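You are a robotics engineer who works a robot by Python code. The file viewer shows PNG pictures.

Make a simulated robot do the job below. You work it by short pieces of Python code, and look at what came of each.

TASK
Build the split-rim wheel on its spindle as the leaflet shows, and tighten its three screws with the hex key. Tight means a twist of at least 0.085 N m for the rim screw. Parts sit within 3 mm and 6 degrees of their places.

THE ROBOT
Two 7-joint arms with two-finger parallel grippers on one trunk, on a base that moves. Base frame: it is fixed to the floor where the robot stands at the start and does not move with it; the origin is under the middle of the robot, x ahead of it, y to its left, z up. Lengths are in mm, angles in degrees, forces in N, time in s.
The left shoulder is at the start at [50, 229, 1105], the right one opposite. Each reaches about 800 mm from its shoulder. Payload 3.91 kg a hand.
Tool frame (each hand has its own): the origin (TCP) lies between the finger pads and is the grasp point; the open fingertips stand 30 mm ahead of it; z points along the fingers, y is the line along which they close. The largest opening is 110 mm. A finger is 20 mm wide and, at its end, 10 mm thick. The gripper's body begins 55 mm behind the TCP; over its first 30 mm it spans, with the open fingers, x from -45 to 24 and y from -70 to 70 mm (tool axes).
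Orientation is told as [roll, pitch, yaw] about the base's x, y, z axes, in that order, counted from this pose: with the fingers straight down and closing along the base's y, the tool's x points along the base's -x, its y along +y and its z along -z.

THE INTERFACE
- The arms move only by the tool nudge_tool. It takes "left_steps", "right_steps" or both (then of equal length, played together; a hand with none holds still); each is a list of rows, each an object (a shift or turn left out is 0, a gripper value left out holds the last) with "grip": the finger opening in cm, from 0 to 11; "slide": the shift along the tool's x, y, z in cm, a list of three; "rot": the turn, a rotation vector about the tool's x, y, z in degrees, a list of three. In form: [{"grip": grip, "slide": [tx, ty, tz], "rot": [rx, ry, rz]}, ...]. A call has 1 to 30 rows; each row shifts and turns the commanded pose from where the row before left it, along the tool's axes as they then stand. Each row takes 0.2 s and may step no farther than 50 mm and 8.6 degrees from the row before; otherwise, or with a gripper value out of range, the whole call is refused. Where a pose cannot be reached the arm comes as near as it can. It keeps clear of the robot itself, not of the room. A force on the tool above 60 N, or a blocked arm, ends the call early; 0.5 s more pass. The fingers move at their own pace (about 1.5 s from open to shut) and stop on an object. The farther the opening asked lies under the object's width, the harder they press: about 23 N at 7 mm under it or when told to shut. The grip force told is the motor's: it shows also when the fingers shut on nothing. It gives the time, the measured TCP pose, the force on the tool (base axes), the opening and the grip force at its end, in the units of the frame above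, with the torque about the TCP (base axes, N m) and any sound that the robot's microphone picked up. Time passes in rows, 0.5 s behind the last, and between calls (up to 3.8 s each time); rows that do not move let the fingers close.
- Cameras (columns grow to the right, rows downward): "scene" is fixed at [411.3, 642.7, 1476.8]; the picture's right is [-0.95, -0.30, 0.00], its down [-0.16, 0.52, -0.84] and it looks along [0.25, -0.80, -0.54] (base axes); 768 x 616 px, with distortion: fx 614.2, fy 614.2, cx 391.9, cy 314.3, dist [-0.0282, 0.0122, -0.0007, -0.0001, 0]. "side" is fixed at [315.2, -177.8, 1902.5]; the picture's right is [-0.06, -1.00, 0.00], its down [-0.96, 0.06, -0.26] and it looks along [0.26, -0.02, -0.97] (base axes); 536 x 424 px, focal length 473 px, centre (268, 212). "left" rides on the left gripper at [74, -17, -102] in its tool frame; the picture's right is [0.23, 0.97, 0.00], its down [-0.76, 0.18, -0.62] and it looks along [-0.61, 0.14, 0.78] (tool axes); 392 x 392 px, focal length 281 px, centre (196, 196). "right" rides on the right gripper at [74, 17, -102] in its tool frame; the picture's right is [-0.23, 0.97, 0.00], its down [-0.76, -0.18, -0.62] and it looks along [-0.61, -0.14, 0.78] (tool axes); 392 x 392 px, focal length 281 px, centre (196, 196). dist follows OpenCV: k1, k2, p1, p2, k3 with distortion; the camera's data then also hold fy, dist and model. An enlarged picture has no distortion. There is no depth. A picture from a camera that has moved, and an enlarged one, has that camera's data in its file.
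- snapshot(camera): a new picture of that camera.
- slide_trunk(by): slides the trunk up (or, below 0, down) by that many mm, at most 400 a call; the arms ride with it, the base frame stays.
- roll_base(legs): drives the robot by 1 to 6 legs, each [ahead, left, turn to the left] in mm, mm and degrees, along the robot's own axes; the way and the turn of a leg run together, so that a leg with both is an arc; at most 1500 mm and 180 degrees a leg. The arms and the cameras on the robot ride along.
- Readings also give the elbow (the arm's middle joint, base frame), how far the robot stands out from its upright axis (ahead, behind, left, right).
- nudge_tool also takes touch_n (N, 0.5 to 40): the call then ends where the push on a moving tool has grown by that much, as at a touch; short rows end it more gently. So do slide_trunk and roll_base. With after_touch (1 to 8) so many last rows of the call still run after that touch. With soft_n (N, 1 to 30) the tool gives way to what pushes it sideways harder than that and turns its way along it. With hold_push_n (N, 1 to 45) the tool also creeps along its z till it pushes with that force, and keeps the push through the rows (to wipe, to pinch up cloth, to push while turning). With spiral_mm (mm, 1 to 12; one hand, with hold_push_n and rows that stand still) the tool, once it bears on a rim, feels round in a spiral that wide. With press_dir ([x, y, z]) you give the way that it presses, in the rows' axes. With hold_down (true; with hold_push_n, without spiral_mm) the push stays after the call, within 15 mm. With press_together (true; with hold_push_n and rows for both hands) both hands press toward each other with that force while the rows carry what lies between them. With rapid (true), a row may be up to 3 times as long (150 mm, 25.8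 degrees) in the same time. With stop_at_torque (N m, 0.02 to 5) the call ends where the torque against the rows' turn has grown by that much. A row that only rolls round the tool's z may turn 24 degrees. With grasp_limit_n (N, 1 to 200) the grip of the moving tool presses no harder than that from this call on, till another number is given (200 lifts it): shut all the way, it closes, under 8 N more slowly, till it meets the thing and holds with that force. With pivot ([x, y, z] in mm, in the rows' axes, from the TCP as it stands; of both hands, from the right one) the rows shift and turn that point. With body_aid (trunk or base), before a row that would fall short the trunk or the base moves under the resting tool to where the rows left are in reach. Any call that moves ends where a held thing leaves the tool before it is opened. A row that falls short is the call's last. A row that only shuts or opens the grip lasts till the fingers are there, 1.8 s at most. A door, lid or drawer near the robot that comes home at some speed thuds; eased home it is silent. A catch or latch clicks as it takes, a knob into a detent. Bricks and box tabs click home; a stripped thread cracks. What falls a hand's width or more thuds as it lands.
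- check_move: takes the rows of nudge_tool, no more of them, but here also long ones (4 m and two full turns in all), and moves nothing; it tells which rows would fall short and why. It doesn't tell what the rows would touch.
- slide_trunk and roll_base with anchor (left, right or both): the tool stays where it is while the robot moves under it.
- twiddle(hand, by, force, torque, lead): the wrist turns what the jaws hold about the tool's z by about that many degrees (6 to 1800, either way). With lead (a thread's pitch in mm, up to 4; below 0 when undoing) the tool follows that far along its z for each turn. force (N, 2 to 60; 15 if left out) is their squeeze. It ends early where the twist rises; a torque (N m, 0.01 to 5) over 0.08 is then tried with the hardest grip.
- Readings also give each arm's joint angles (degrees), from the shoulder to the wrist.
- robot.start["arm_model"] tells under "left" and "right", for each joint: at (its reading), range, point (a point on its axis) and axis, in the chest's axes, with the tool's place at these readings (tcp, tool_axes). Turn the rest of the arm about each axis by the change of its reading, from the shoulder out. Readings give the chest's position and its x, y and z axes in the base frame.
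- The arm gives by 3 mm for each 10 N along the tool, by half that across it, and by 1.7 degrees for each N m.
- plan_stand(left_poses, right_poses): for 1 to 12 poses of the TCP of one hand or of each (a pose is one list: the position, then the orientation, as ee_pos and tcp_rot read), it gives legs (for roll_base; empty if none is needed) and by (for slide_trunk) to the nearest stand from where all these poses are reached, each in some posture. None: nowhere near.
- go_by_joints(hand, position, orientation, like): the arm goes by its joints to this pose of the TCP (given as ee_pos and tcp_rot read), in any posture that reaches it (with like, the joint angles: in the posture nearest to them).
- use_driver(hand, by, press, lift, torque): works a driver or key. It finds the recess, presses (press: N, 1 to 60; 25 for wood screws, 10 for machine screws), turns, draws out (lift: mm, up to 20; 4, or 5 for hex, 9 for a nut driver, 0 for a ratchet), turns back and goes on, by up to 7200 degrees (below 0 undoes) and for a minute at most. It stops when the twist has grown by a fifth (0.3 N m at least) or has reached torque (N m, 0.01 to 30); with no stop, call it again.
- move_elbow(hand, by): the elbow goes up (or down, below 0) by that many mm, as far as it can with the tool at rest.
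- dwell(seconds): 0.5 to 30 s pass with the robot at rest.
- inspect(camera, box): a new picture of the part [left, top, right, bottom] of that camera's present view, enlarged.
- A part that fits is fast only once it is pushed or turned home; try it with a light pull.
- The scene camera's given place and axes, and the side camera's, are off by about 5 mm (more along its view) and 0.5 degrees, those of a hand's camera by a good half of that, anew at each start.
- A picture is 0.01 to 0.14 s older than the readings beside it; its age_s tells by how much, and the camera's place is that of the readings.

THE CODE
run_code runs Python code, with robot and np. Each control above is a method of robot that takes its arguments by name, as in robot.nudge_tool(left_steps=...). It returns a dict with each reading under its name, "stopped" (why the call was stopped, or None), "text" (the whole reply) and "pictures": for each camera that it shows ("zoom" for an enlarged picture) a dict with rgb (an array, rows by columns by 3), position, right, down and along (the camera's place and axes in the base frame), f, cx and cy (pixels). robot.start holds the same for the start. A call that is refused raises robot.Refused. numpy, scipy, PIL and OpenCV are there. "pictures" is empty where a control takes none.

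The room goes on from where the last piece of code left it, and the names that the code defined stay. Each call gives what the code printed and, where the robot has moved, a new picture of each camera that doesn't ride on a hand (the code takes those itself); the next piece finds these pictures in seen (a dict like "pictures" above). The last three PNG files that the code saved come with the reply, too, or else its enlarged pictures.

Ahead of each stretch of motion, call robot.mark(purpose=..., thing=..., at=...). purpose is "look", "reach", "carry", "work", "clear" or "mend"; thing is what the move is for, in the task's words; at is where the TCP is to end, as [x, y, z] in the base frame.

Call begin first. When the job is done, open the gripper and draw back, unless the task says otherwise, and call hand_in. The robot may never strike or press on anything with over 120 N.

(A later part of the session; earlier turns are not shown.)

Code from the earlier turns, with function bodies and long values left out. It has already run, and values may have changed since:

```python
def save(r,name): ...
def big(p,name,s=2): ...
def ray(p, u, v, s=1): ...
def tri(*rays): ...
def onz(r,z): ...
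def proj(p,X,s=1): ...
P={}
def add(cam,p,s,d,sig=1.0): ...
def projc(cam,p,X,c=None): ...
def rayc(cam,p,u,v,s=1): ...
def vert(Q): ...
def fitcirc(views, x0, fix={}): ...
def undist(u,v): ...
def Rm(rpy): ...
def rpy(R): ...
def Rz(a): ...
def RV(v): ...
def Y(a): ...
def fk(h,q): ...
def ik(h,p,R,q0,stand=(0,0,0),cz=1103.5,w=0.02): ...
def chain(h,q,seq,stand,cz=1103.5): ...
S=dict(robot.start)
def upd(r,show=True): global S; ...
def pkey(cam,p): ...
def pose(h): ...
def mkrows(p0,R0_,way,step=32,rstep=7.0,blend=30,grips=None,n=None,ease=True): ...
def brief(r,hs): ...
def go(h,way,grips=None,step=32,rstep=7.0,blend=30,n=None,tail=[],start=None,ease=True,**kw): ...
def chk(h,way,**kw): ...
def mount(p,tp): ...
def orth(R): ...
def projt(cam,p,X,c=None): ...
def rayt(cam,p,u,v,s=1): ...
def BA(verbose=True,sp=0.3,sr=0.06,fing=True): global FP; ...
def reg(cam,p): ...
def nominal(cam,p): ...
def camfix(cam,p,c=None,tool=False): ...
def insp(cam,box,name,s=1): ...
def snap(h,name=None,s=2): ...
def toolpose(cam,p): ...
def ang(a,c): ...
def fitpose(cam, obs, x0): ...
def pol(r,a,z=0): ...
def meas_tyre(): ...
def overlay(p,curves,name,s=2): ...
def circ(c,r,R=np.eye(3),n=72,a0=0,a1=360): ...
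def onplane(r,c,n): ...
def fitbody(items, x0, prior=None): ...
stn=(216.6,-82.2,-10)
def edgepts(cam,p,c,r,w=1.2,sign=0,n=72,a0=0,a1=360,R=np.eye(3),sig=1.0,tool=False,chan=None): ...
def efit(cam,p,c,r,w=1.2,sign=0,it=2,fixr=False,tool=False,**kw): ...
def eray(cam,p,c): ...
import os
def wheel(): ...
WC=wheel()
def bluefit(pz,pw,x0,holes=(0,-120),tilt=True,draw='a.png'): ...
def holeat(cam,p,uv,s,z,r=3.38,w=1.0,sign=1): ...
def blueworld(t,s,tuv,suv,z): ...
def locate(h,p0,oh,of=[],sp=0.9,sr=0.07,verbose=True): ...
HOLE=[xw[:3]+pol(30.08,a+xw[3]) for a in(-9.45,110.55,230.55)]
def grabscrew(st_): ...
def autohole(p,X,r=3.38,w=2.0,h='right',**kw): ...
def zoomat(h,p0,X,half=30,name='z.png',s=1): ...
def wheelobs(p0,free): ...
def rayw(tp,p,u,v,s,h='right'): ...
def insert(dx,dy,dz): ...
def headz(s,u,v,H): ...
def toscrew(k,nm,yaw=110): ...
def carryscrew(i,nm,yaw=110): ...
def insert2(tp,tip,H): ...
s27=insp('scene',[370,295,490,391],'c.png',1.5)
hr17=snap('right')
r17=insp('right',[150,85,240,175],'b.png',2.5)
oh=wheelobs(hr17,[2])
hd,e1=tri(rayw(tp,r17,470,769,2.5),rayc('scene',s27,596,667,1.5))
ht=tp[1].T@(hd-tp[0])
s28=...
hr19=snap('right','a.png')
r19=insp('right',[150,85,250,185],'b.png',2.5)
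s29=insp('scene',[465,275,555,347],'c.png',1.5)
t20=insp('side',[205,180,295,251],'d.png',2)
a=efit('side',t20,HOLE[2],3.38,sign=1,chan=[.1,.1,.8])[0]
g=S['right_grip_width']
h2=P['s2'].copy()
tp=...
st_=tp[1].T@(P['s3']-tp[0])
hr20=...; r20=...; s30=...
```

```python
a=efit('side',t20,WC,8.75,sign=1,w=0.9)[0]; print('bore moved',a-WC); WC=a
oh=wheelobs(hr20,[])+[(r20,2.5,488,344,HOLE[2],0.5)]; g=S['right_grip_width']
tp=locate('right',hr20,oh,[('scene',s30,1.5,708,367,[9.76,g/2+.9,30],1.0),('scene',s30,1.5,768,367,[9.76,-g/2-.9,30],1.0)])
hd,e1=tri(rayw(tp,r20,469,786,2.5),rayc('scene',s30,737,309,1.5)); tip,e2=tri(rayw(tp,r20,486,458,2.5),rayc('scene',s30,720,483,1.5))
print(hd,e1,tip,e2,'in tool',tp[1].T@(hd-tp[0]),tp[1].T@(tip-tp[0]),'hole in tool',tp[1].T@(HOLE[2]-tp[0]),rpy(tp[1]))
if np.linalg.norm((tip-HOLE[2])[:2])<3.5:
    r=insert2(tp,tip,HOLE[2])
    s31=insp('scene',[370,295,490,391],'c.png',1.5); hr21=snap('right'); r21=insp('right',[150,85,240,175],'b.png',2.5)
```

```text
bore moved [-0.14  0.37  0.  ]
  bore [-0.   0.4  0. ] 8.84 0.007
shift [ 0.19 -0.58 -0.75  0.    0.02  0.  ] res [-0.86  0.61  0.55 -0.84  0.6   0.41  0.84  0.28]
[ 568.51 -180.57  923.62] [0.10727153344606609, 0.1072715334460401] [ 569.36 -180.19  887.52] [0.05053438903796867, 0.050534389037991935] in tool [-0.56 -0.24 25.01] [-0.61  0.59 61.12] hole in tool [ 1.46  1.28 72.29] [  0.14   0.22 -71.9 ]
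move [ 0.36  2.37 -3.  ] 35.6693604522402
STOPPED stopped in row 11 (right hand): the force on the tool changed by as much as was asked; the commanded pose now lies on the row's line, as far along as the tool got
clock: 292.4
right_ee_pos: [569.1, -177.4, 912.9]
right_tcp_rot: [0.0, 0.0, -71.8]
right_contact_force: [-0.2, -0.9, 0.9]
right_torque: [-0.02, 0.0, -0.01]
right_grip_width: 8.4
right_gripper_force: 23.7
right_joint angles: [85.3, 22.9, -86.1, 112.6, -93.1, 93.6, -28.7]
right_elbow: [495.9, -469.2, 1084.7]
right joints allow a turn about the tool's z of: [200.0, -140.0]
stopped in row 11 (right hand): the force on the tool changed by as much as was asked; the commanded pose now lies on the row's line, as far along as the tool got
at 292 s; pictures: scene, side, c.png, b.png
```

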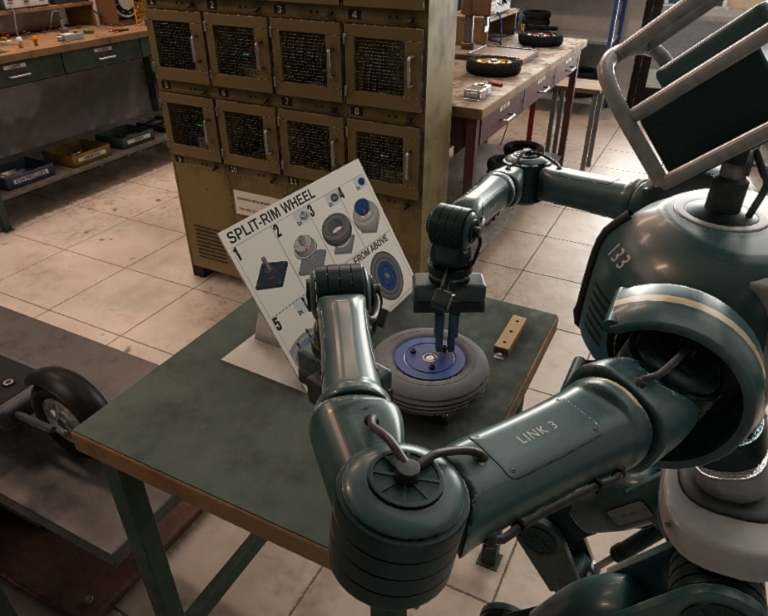

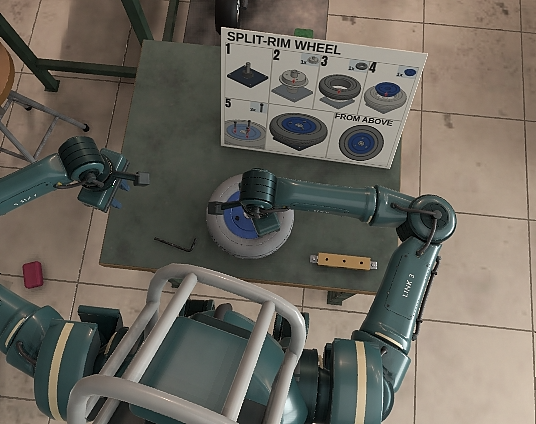

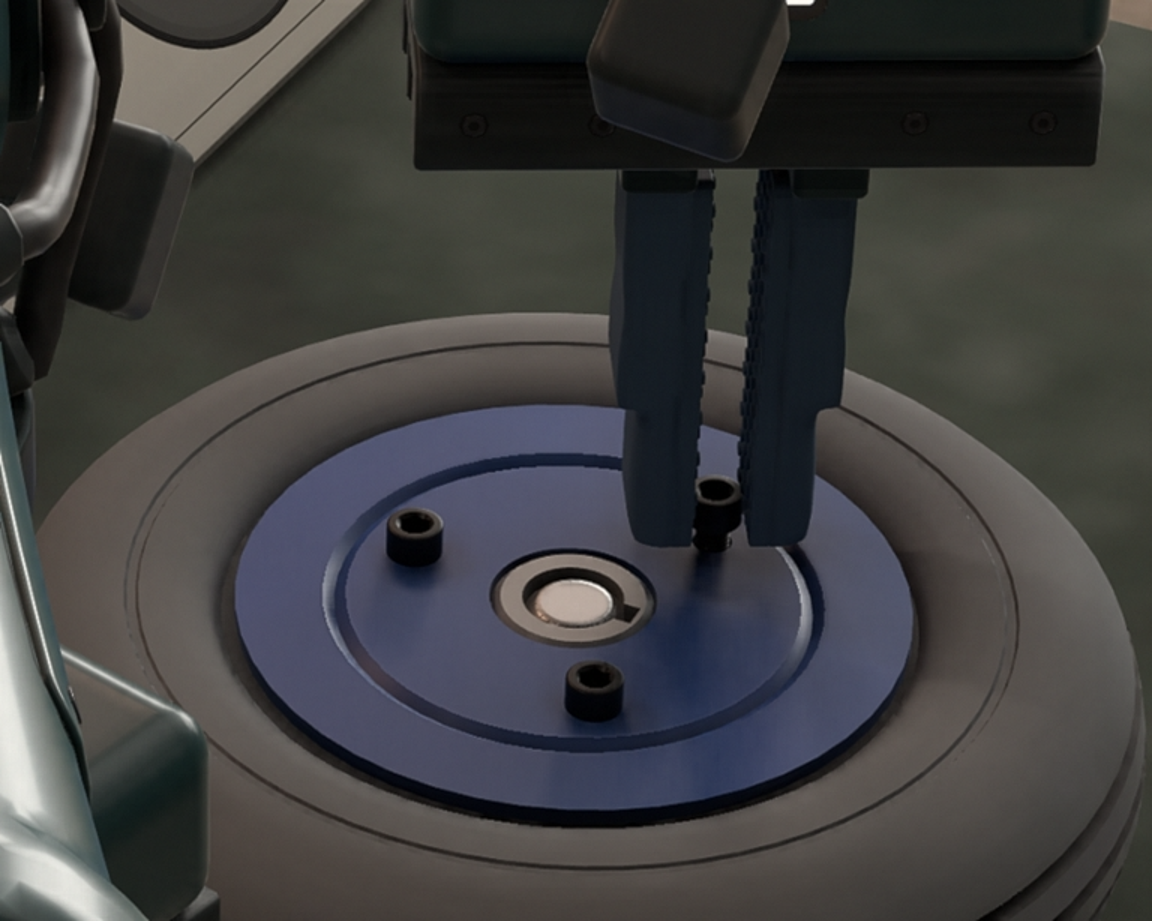

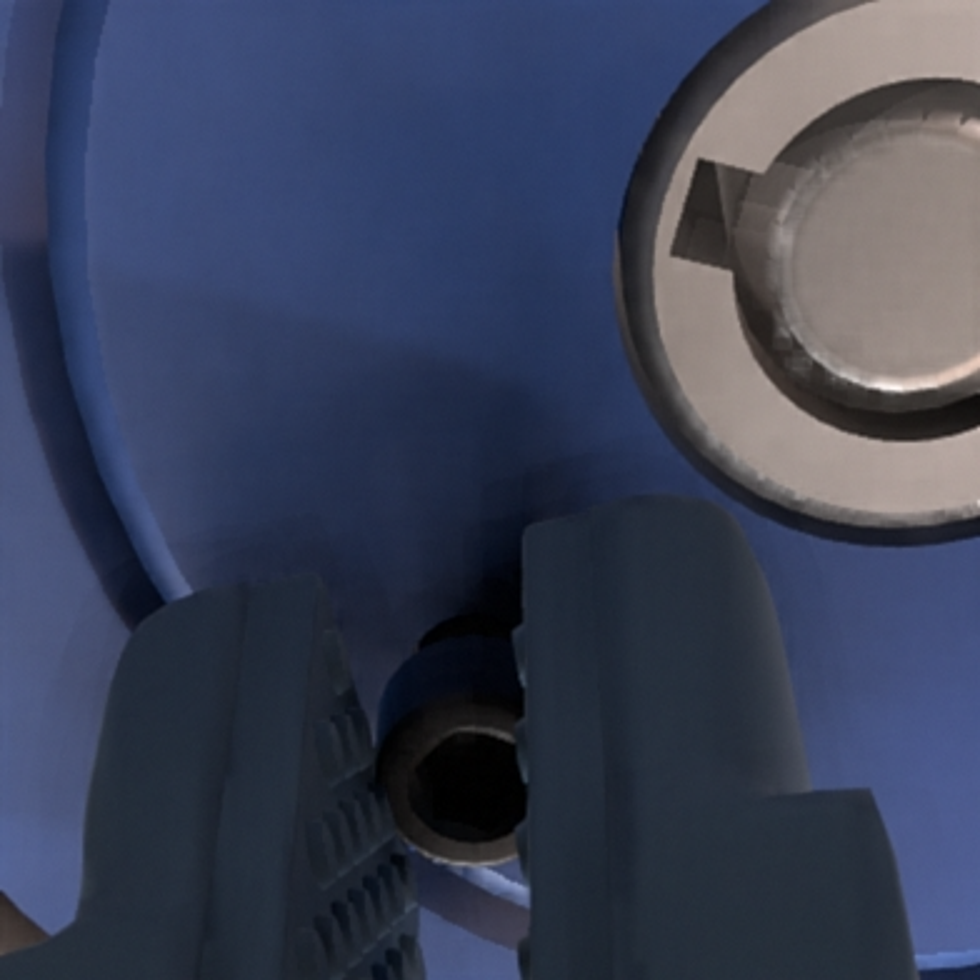

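```python
print(headz(s31,718,489,HOLE[2]))
robot.mark(purpose='work',thing='third rim screw (run in by the fingers)',at=[569.4,-178,908])
r=upd(robot.twiddle(hand='right',by=1800,force=12,torque=0.04,lead=1.0),False); brief(r,['right'])
s32=insp('scene',[370,295,490,391],'c.png',1.5); hr22=snap('right'); r22=insp('right',[150,85,240,175],'b.png',2.5)
```

```text
(np.float64(11.429571396247866), array([-0.21, -0.04]))
clock: 354.4
right_ee_pos: [569.1, -180.1, 908.3]
right_tcp_rot: [-0.6, -0.6, 106.7]
right_contact_force: [0.5, -0.2, 0.1]
right_mean force: [0.03, 0.35, 0.06]
right_torque: [0.0, -0.01, 0.01]
right_grip_width: 15.9
right_gripper_force: 0.1
right_joint angles: [74.4, 22.2, -75.6, 113.3, -100.5, 102.4, 151.3]
right_elbow: [489.0, -460.8, 1034.4]
fingers rolled: 1260.0
strokes: 8
at 354 s; pictures: scene, side, c.png, b.png
```

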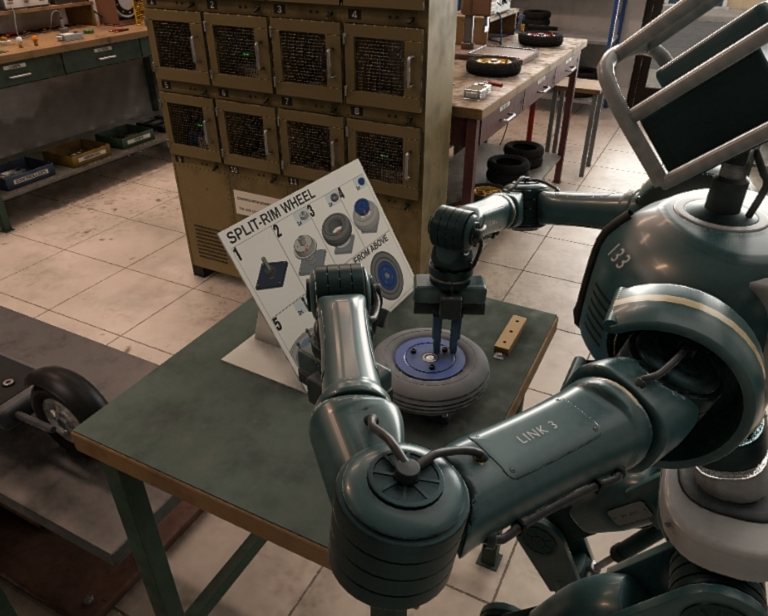

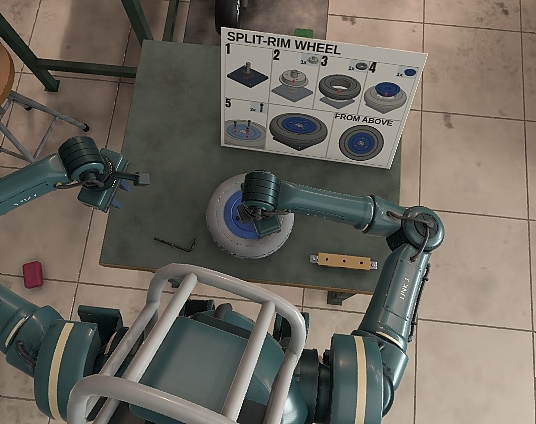

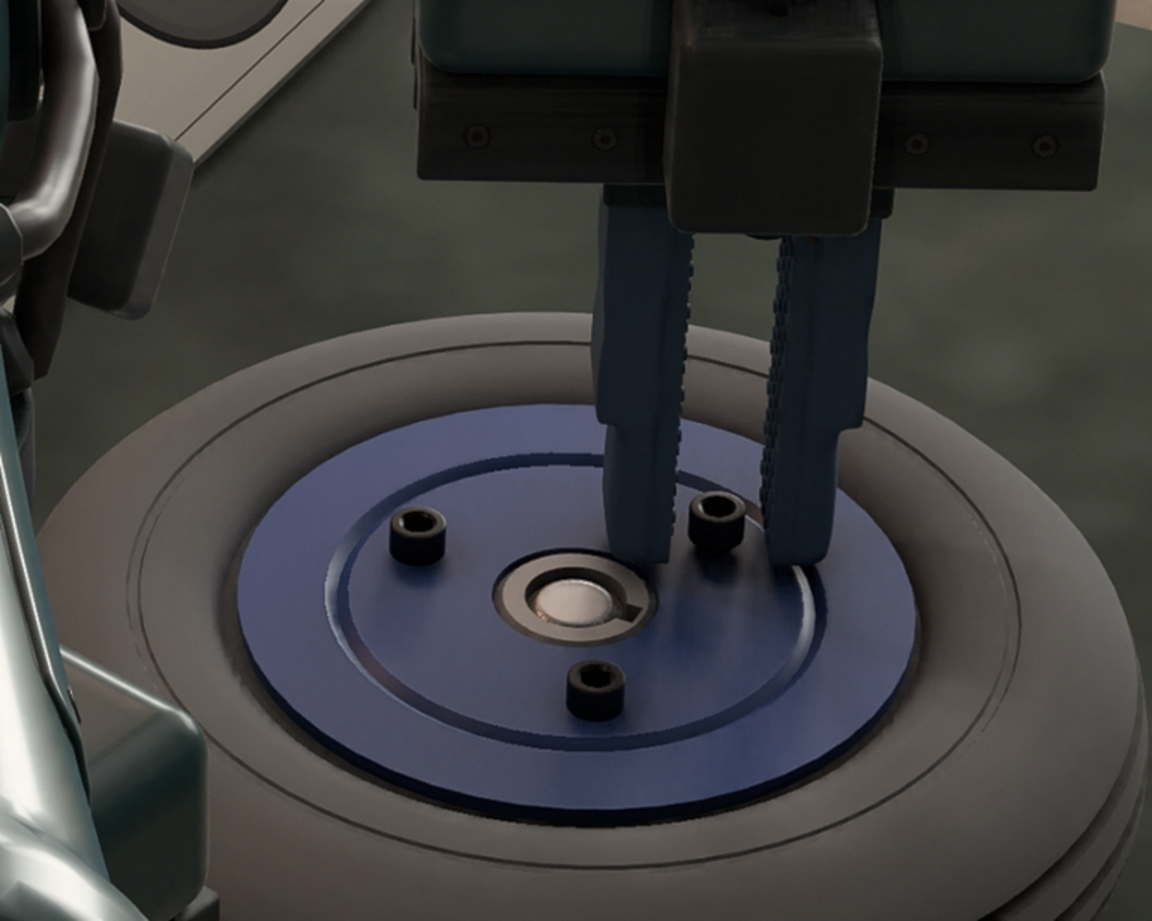

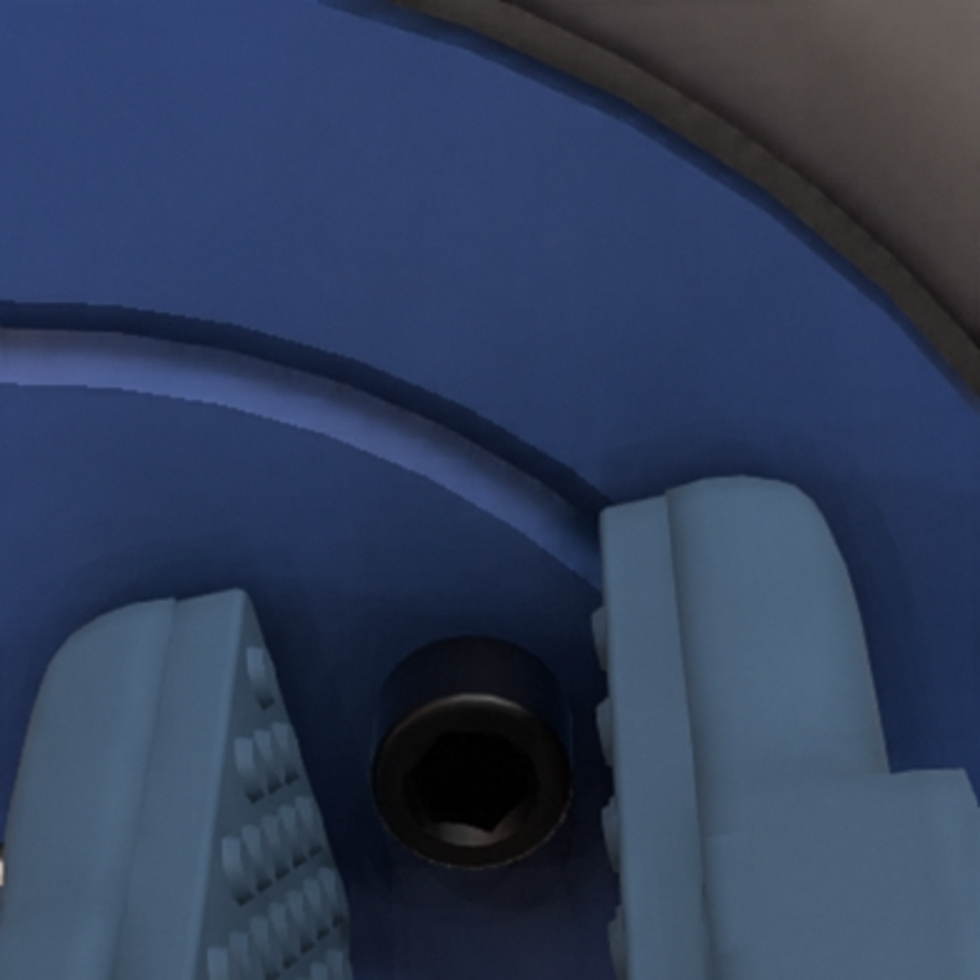

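```python
print(headz(s32,717,505,HOLE[2]))
r=upd(robot.twiddle(hand='right',by=720,force=12,torque=0.04,lead=1.0),False); brief(r,['right'])
s33=insp('scene',[370,295,490,391],'c.png',1.5)
tk=insp('side',[130,208,220,279],'b.png',2)
hl20=snap('left','a.png')
```

```text
(np.float64(8.037061886948095), array([-0.22, -0.04]))
STOPPED the twist at the wrist rose to the torque asked for
clock: 393.6
right_ee_pos: [567.1, -180.1, 907.3]
right_tcp_rot: [-0.6, 0.5, -111.1]
right_contact_force: [0.4, -0.2, 1.0]
right_mean force: [0.05, -0.21, 0.33]
right_torque: [-0.01, 0.0, 0.0]
right_grip_width: 15.9
right_gripper_force: 0.0
right_joint angles: [79.1, 23.2, -80.7, 113.0, -96.9, 97.9, 9.7]
right_elbow: [491.2, -469.9, 1055.9]
fingers rolled: 430.0
strokes: 5
stopped: the twist at the wrist rose to the torque asked for
at 394 s; pictures: scene, side, c.png, b.png, a.png
```

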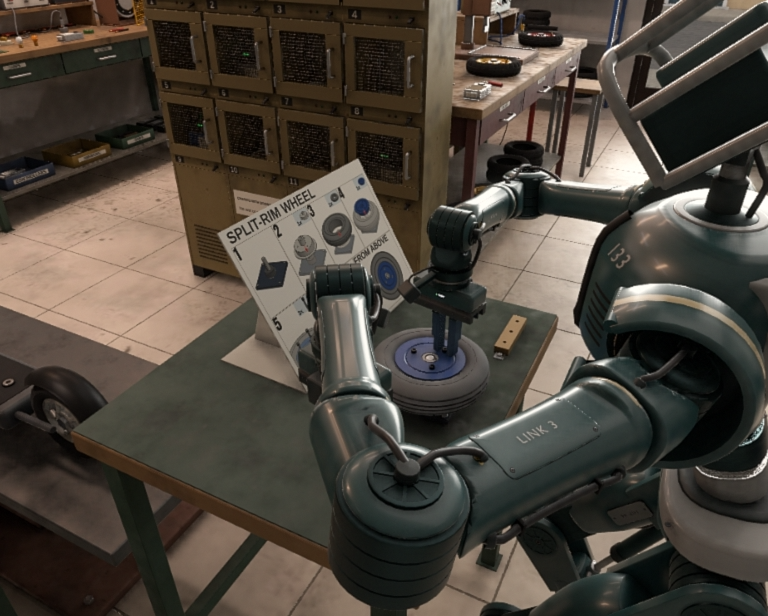

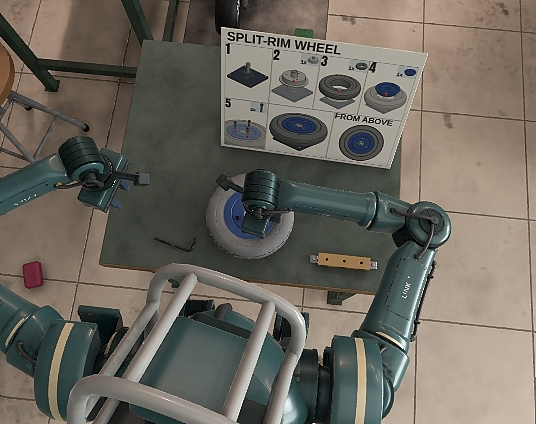

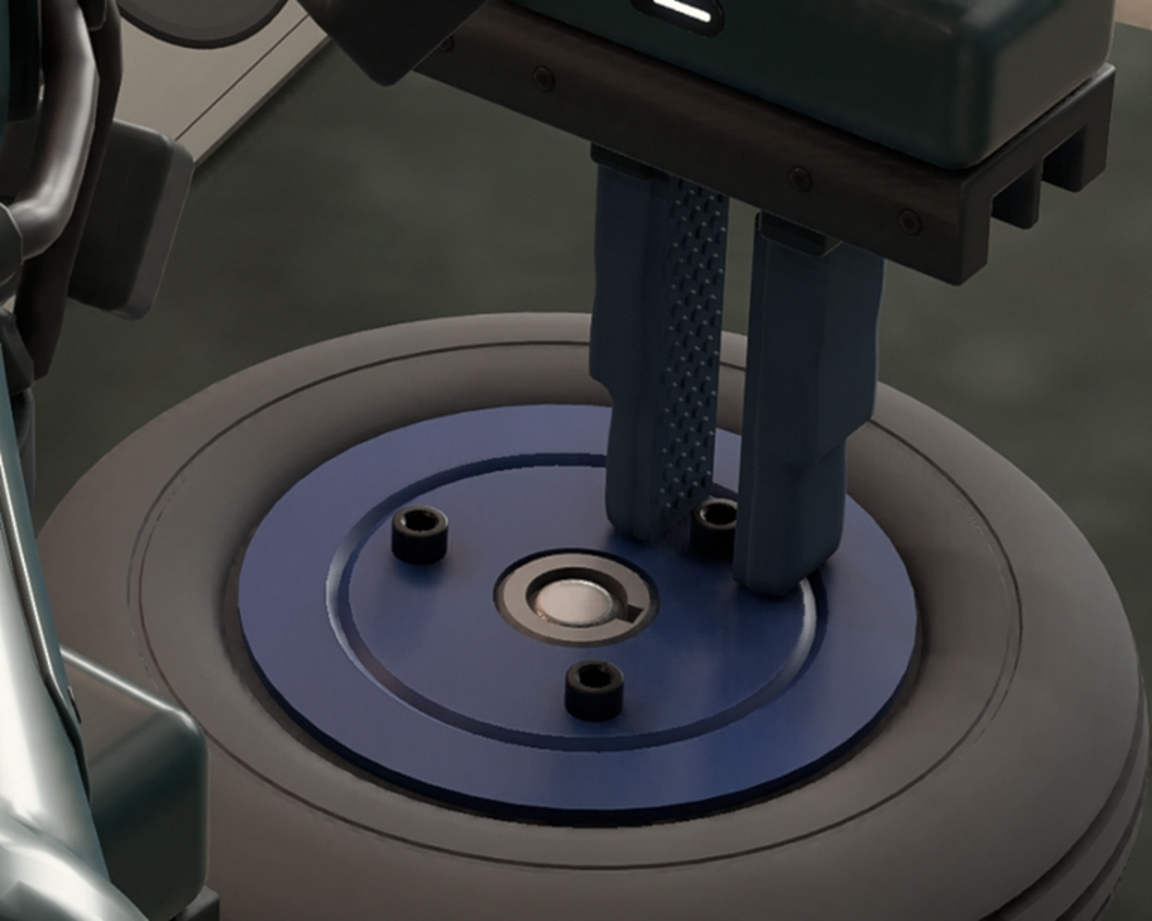

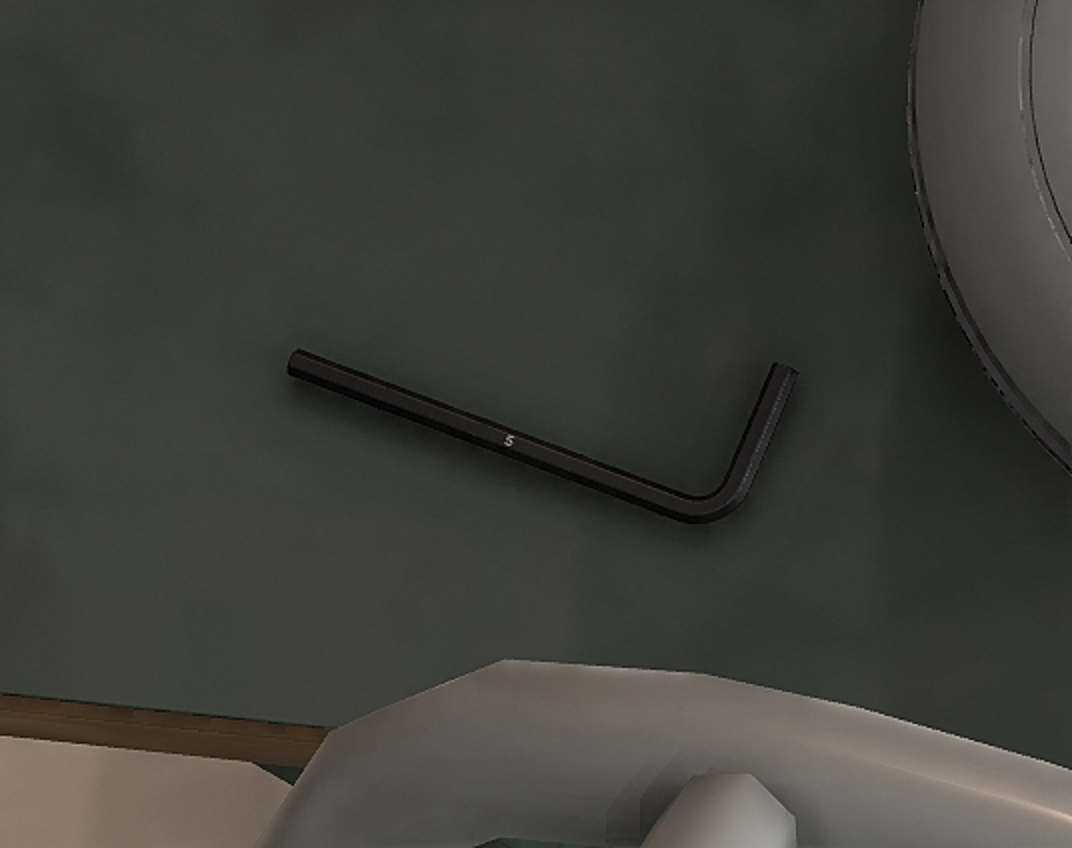

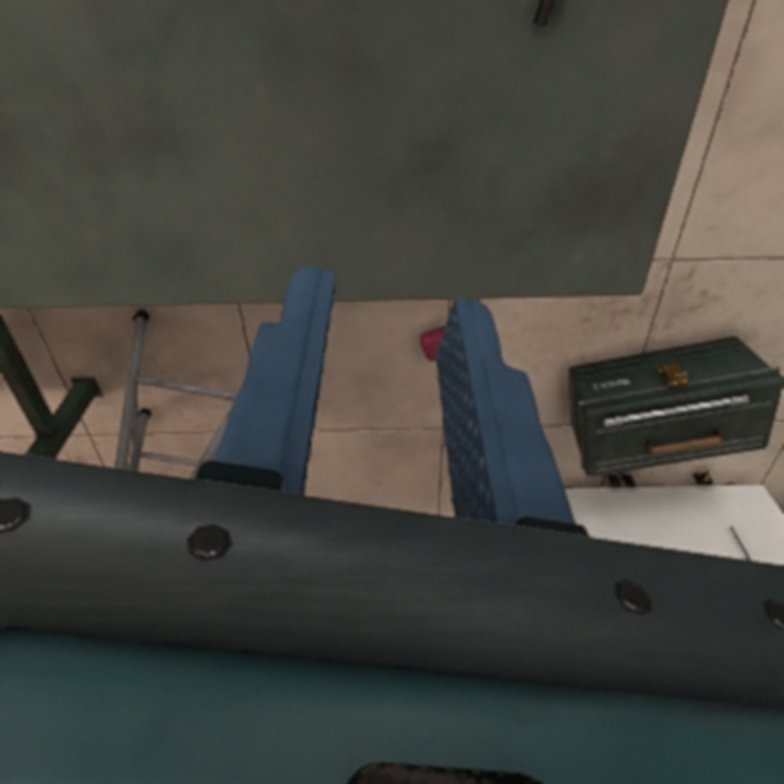

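```python
print(headz(s33,717,513,HOLE[2]))
zt=P['key5'][2]+0.3
kt=onz(rayc('side',tk,292,358,2),zt); k5=onz(rayc('side',tk,509,440,2),zt); kb1=onz(rayc('side',tk,660,497,2),zt); ks=onz(rayc('side',tk,785,366,2),zt); kb2=onz(rayc('side',tk,745,462,2),zt)
ka=(kt-kb1)/np.linalg.norm(kt-kb1); kbv=np.cross(ka,[0,0,1]); KO=kt+ka*((ks-kt)@ka)
print(kt,k5,kb1,ks,kb2,'a',ang(ka,[0,0]),'b',ang(ks,kb2),'O',KO,'L',np.linalg.norm(kt-KO),'S',np.linalg.norm(ks-KO))
KL=np.linalg.norm(kt-KO); KYAW=ang(ka,[0,0]); KG=KO+ka*(KL-13)
u=pol(1,80); Z=np.array([0,0,1.]); ha=(u-Z)/2**.5; hn=(u+Z)/2**.5; hb=np.cross(ha,hn)
HO=np.array([575,-120,1010.]); RL=np.array([-ha,-hb,-hn]).T; RR=np.array([hb,np.cross(ha,hb),ha]).T
pL=HO+(KL-13)*ha+28*hn; pR=HO+25*ha
print(np.linalg.det(RL),np.linalg.det(RR),pL,rpy(RL),pR,rpy(RR))
chain('left',np.array(S['left_joint angles']),[('key',KG*[1,1,0]+[0,0,830],KYAW),('up',KG*[1,1,0]+[0,0,890],KYAW),('ho',pL,RL)],stn,1106.5)
chain('right',np.array(S['right_joint angles']),[('up',(567,-180,945),-111),('wait',pR-90*ha,RR),('ho',pR,RR),('back',pR-50*ha,RR),('drv',(578,-127,960),170)],stn,1106.5)
chk('left',[(KG*[1,1,0]+[0,0,830],KYAW),(KG*[1,1,0]+[0,0,890],KYAW),(pL,RL)],blend=0)
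chk('right',[((567,-180,945),-111),(pR-90*ha,RR),(pR,RR)],blend=0)
```

```text
(np.float64(6.343618892571158), array([-0.3 , -0.06]))
[561.35  73.63 804.49] [542.14  30.96 804.49] [528.87   1.46 804.49] [553.61 -23.67 804.49] [534.81 -15.36 804.49] a 65.76962133947815 b -23.852930891081918 O [523.63 -10.18 804.49] L 91.90442518486488 S 32.87390290421397
0.9999999999999997 0.9999999999999996 [588.13 -45.56 974.01] [-0. 45. 80.] [ 578.07 -102.59  992.32] [-45.   0. 170.]
left key [  90.   58. -110.  134. -104.   76.  -26.] 0.0 [ 529.  351. 1099.]
left up [  98.   59. -105.  137.  -93.   82.  -27.] 0.0 [ 522.  357. 1125.]
left ho [ 91.  63. -90. 127. -66.  51. -35.] 0.0 [ 509.  369. 1108.]
right up [ 83.  22. -77. 113. -92. 102.  11.] 0.0 [ 497. -466. 1075.]
right wait [ 76.  40. -57. 122. -79.  72.  80.] 0.0 [ 433. -543. 1057.]
right ho [ 71.  31. -66. 120. -93.  65.  85.] 0.0 [ 462. -502. 1026.]
right back [ 74.  36. -61. 122. -85.  69.  83.] 0.0 [ 446. -526. 1043.]
right drv [ 89.  13. -81. 105. -88.  98.  92.] 0.0 [ 519. -419. 1106.]
15 every row is in reach
19 every row is in reach
at 394 s; pictures: scene, side
```

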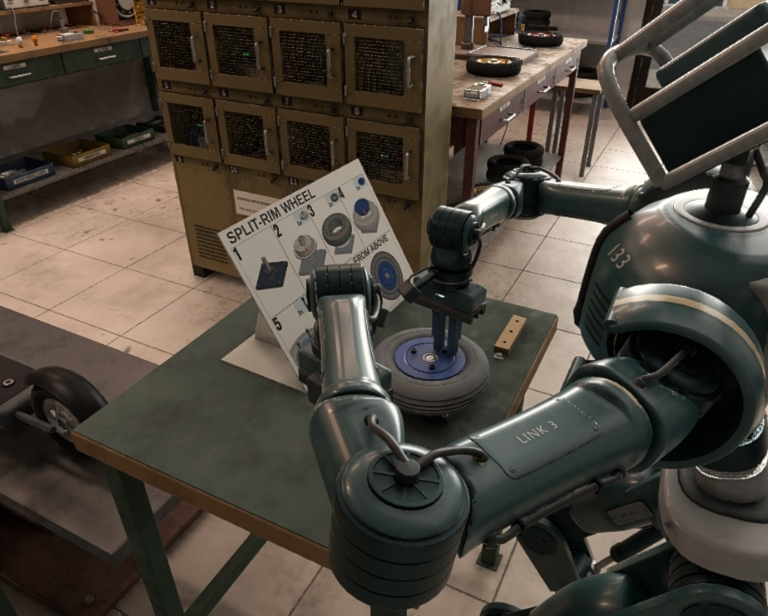

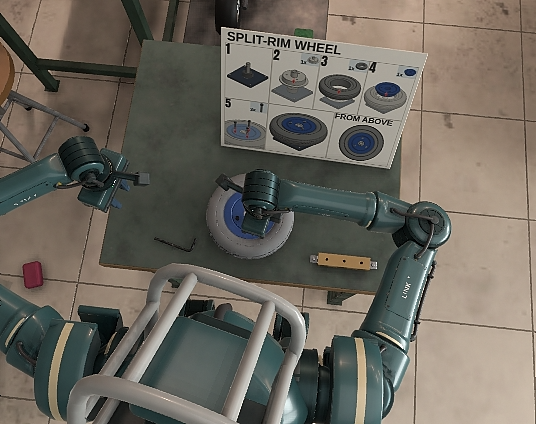

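```python
def go2(wl,wr,gl=None,gr=None,step=32,rstep=7,bl=20,br=20,sl=None,sr=None,**kw):
    sl=sl or pose('left'); sr=sr or pose('right')
    n=max(len(mkrows(*sl,wl,step,rstep,bl)),len(mkrows(*sr,wr,step,rstep,br)))
    L=mkrows(*sl,wl,step,rstep,bl,gl,n); go2.l=mkrows.pts; Rr=mkrows(*sr,wr,step,rstep,br,gr,n); go2.r=mkrows.pts
    r=upd(robot.nudge_tool(left_steps=L,right_steps=Rr,**kw),False); brief(r,['left','right']); return r
p,R=pose('right')
robot.mark(purpose='reach',thing='hex key',at=[float(KG[0]),float(KG[1]),831])
r=go2([(KG*[1,1,0]+[0,0,885],KYAW),(KG*[1,1,0]+[0,0,846],KYAW)],[(p+[0,0,35],R),(pR-100*ha,RR)],gl=[(0.1,22)],gr=[(0.3,24)],bl=20,br=14)
hl21=snap('left','a.png'); l21=insp('left',[140,80,240,180],'b.png',2.5)
t21=insp('side',[205,180,295,251],'c.png',2)
```

```text
clock: 397.2
left_ee_pos: [556.6, 60.0, 844.7]
left_tcp_rot: [0.2, 0.2, 66.0]
left_contact_force: [0.5, -0.2, 0.0]
left_torque: [0.0, 0.01, 0.01]
left_grip_width: 21.7
left_gripper_force: 0.1
left_joint angles: [90.3, 58.0, -108.2, 134.6, -102.6, 77.1, -26.1]
left_elbow: [525.8, 349.7, 1104.0]
right_ee_pos: [567.3, -171.8, 1063.3]
right_tcp_rot: [-44.7, -0.1, 169.9]
right_contact_force: [-0.3, 0.1, 0.4]
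right_torque: [-0.03, 0.02, -0.02]
right_grip_width: 23.8
right_gripper_force: 0.0
right_joint angles: [78.6, 42.2, -59.1, 122.1, -76.5, 70.1, 79.4]
right_elbow: [426.4, -552.7, 1076.9]
left joints allow a turn about the tool's z of: [140.0, -200.0]
right joints allow a turn about the tool's z of: [100.0, -250.0]
at 397 s; pictures: scene, side, a.png, b.png, c.png
```

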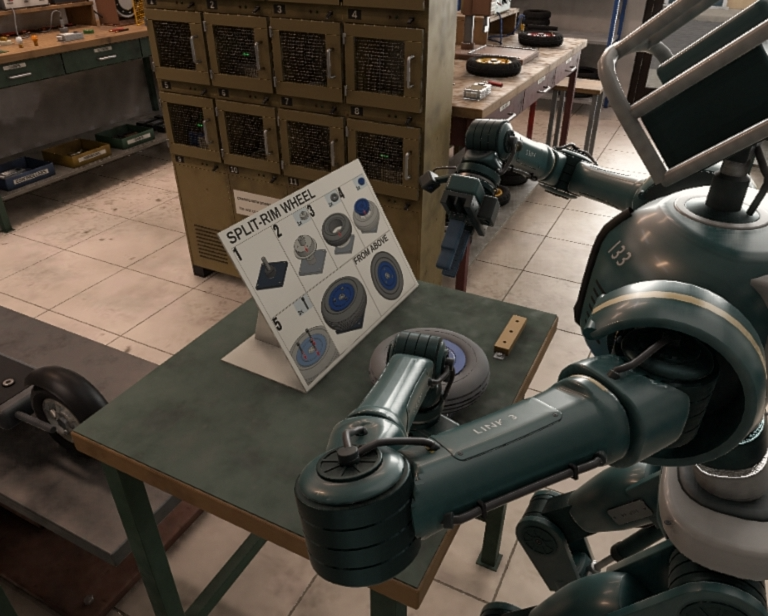

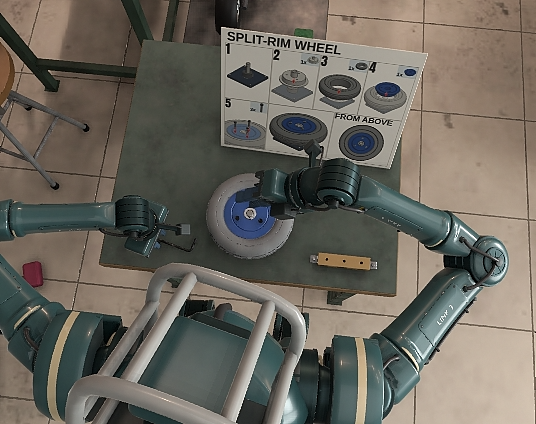

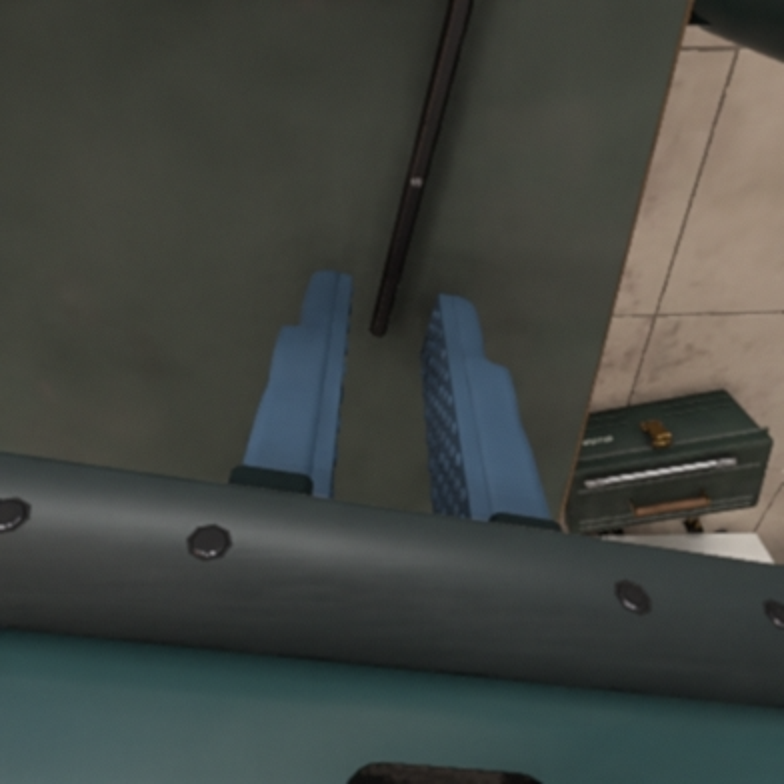

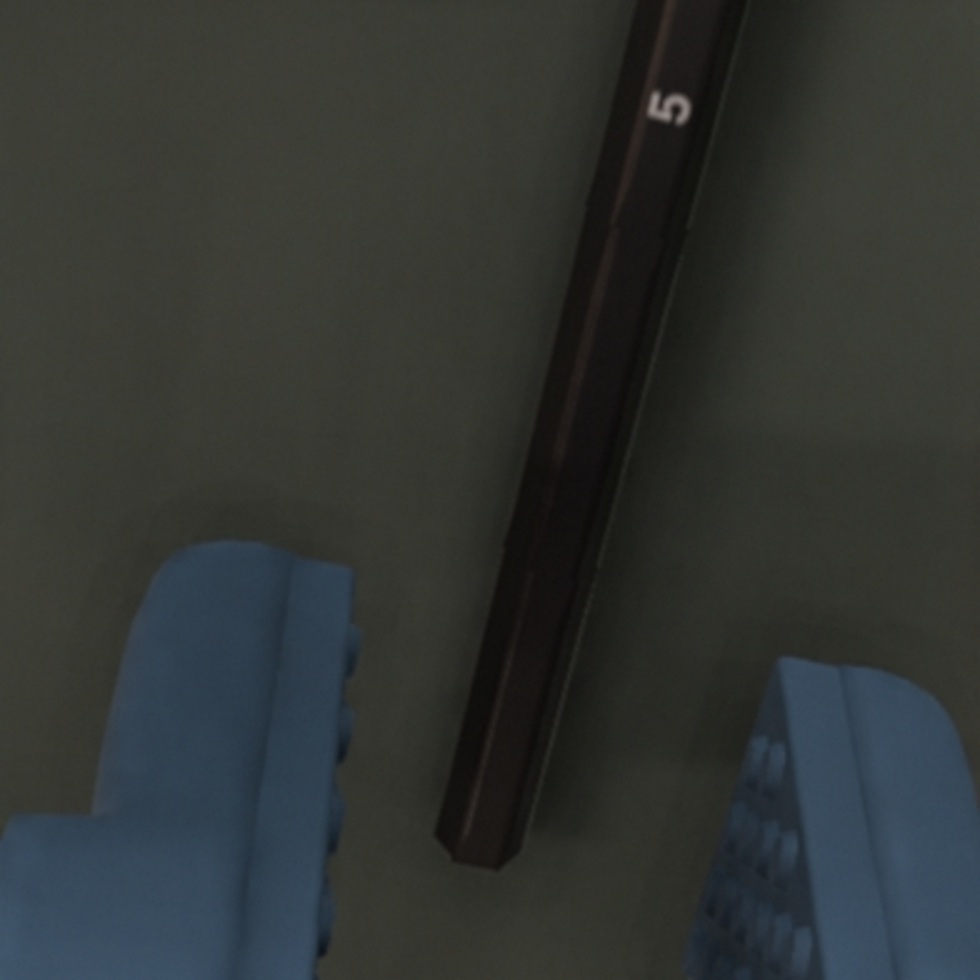

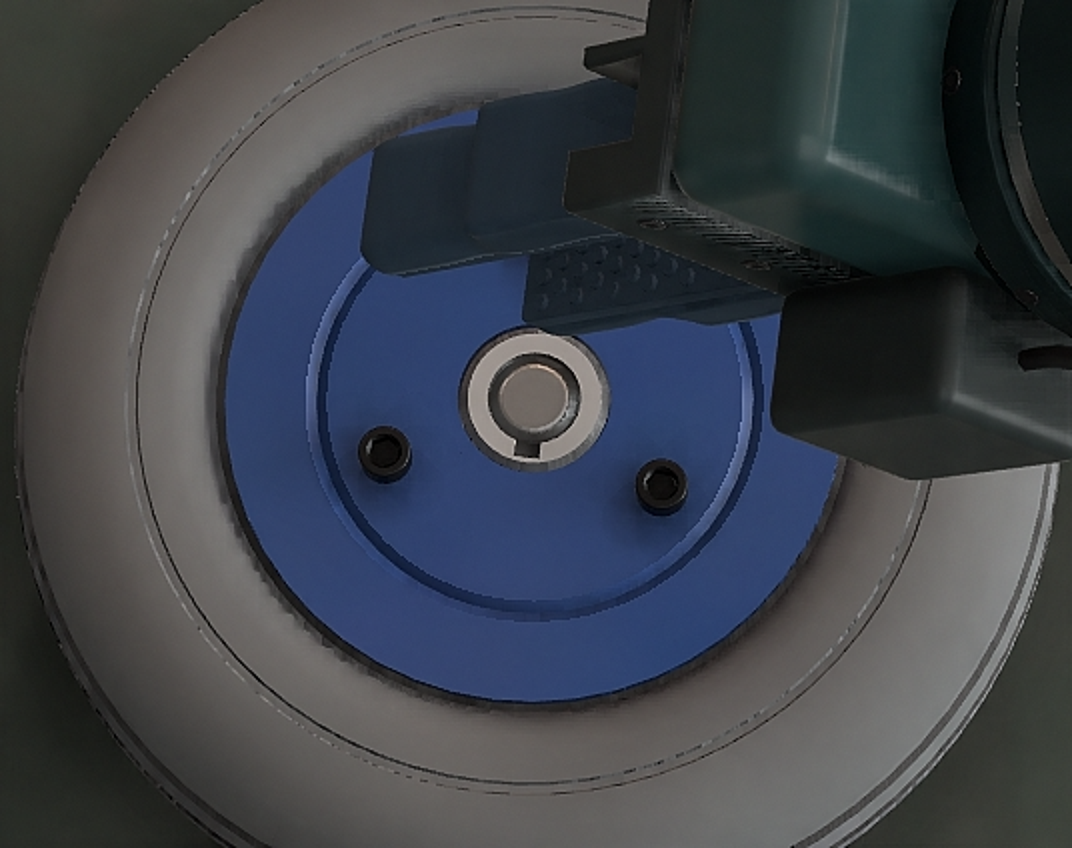

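```python
tp=locate('left',hl21,[(l21,2.5,669,108,k5,1),(l21,2.5,476,864,kt,1.5)])
print(tp[0],rpy(tp[1]),tp[1].T@(k5-tp[0]),tp[1].T@(kt-tp[0]))
tgt=KG*[1,1,0]+[0,0,tp[0][2]-6]
rows=mkrows(tp[0],tp[1],[(tgt,KYAW)],n=1)+[{'slide':[0,0,0.4]}]+[{'slide':[0,0,0.15]}]*6+[{'slide':[0,0,-0.08]}]
r=upd(robot.nudge_tool(left_steps=rows,touch_n=2.5,after_touch=1),False); brief(r,['left'])
l22=insp('left',[140,80,240,180],'b.png',2.5)
```

```text
shift [ 0.35  0.39  0.41  0.   -0.   -0.01] res [ 0.25  0.01 -0.52  0.16]
[555.65  61.58 844.7 ] [ 0.12  0.19 66.05] [33.34 -0.16 40.32] [-13.45  -0.4   40.16]
clock: 399.6
left_ee_pos: [556.0, 61.9, 830.7]
left_tcp_rot: [-0.2, -0.3, 65.5]
left_contact_force: [-0.2, 0.5, -0.1]
left_torque: [0.03, 0.0, -0.01]
left_grip_width: 21.7
left_gripper_force: 0.0
left_joint angles: [88.1, 57.5, -109.4, 133.9, -105.9, 75.8, -26.0]
left_elbow: [528.4, 351.0, 1100.6]
left joints allow a turn about the tool's z of: [150.0, -200.0]
a touch in row 8; it went on from row 9
at 400 s; pictures: scene, side, b.png
```

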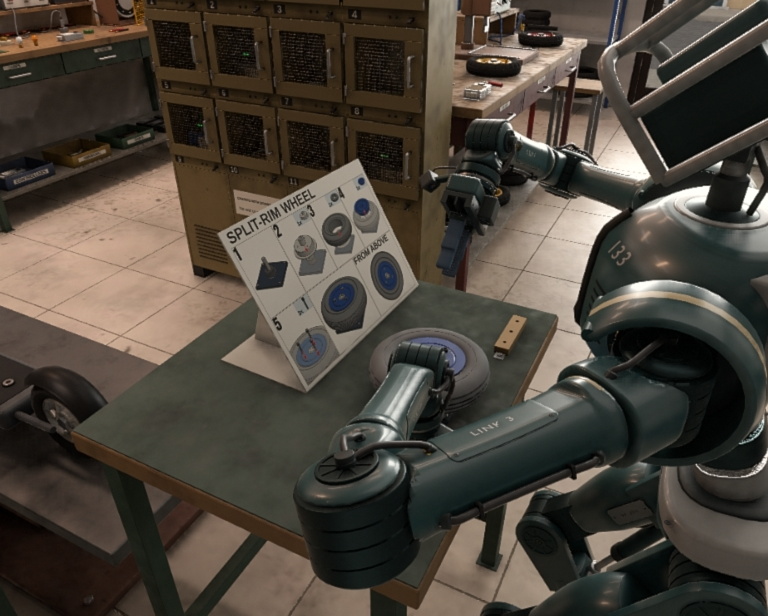

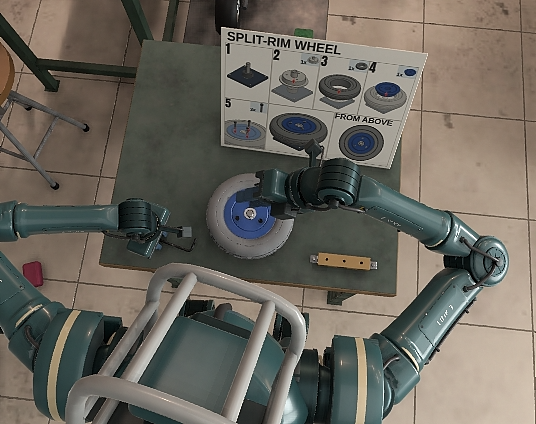

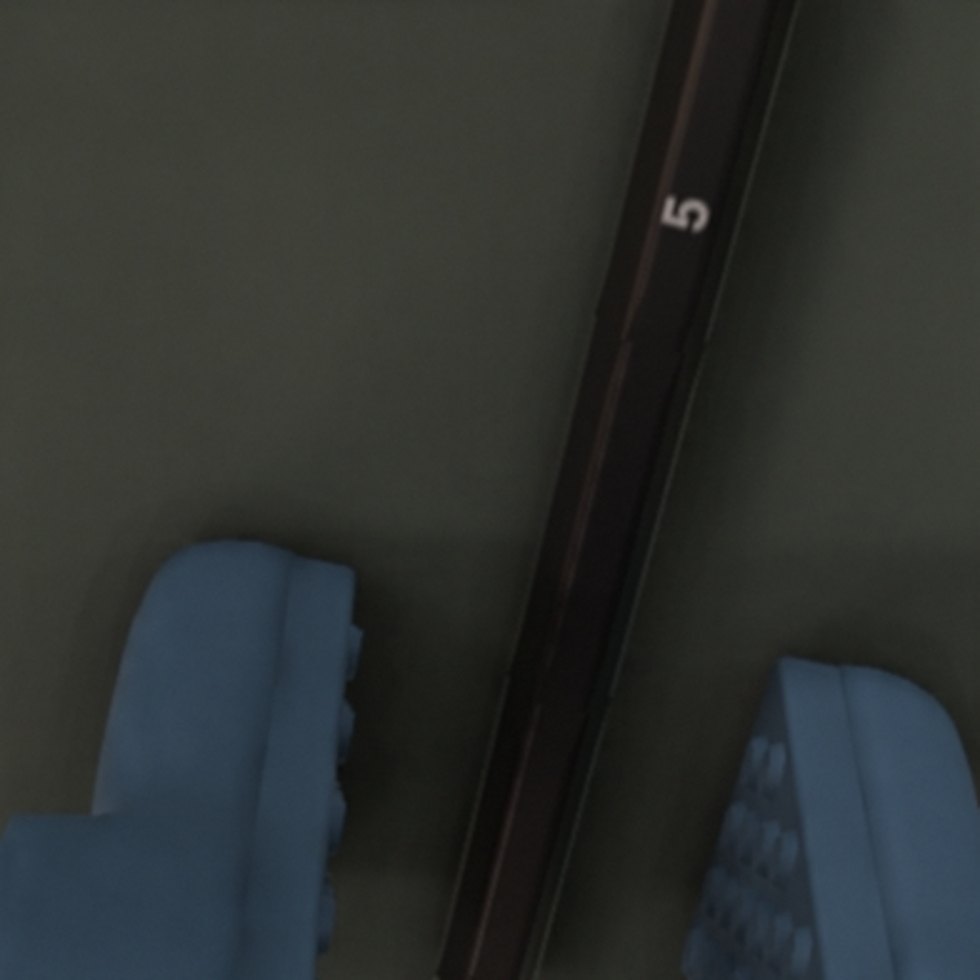

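```python
print(onz(rayt('left',l22,686,214,2.5),25.8))
r=upd(robot.nudge_tool(left_steps=[{'grip':0}]),False); brief(r,['left'])
pk=pose('left')
hl23=snap('left','b.png')
robot.mark(purpose='carry',thing='hex key (to the right hand)',at=[float(x) for x in pL])
r=go('left',[(pk[0]+[0,0,35],pk[1])],step=18)
hl24=snap('left','a.png'); t24=insp('side',[130,208,220,279],'c.png',2)
```

```text
[33.23  0.04 25.8 ]
clock: 400.4
left_ee_pos: [555.6, 60.9, 831.4]
left_tcp_rot: [-0.2, -0.3, 65.5]
left_contact_force: [-0.6, -0.2, -0.5]
left_mean force: [0.07, 0.07, -0.2]
left_torque: [-0.04, 0.0, -0.01]
left_grip_width: 4.6
left_gripper_force: 23.4
left_joint angles: [88.3, 57.6, -109.3, 133.9, -105.7, 75.9, -26.0]
left_elbow: [527.4, 350.1, 1101.0]
left joints allow a turn about the tool's z of: [150.0, -200.0]
clock: 401.6
left_ee_pos: [557.0, 61.0, 865.8]
left_tcp_rot: [-0.2, -0.3, 65.5]
left_contact_force: [-0.6, -0.5, -0.5]
left_torque: [0.02, 0.02, 0.05]
left_grip_width: 4.5
left_gripper_force: 22.8
left_joint angles: [92.2, 58.6, -105.7, 135.7, -99.5, 79.6, -26.8]
left_elbow: [524.6, 354.5, 1113.6]
left joints allow a turn about the tool's z of: [140.0, -200.0]
at 402 s; pictures: scene, side, b.png, a.png, c.png
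```

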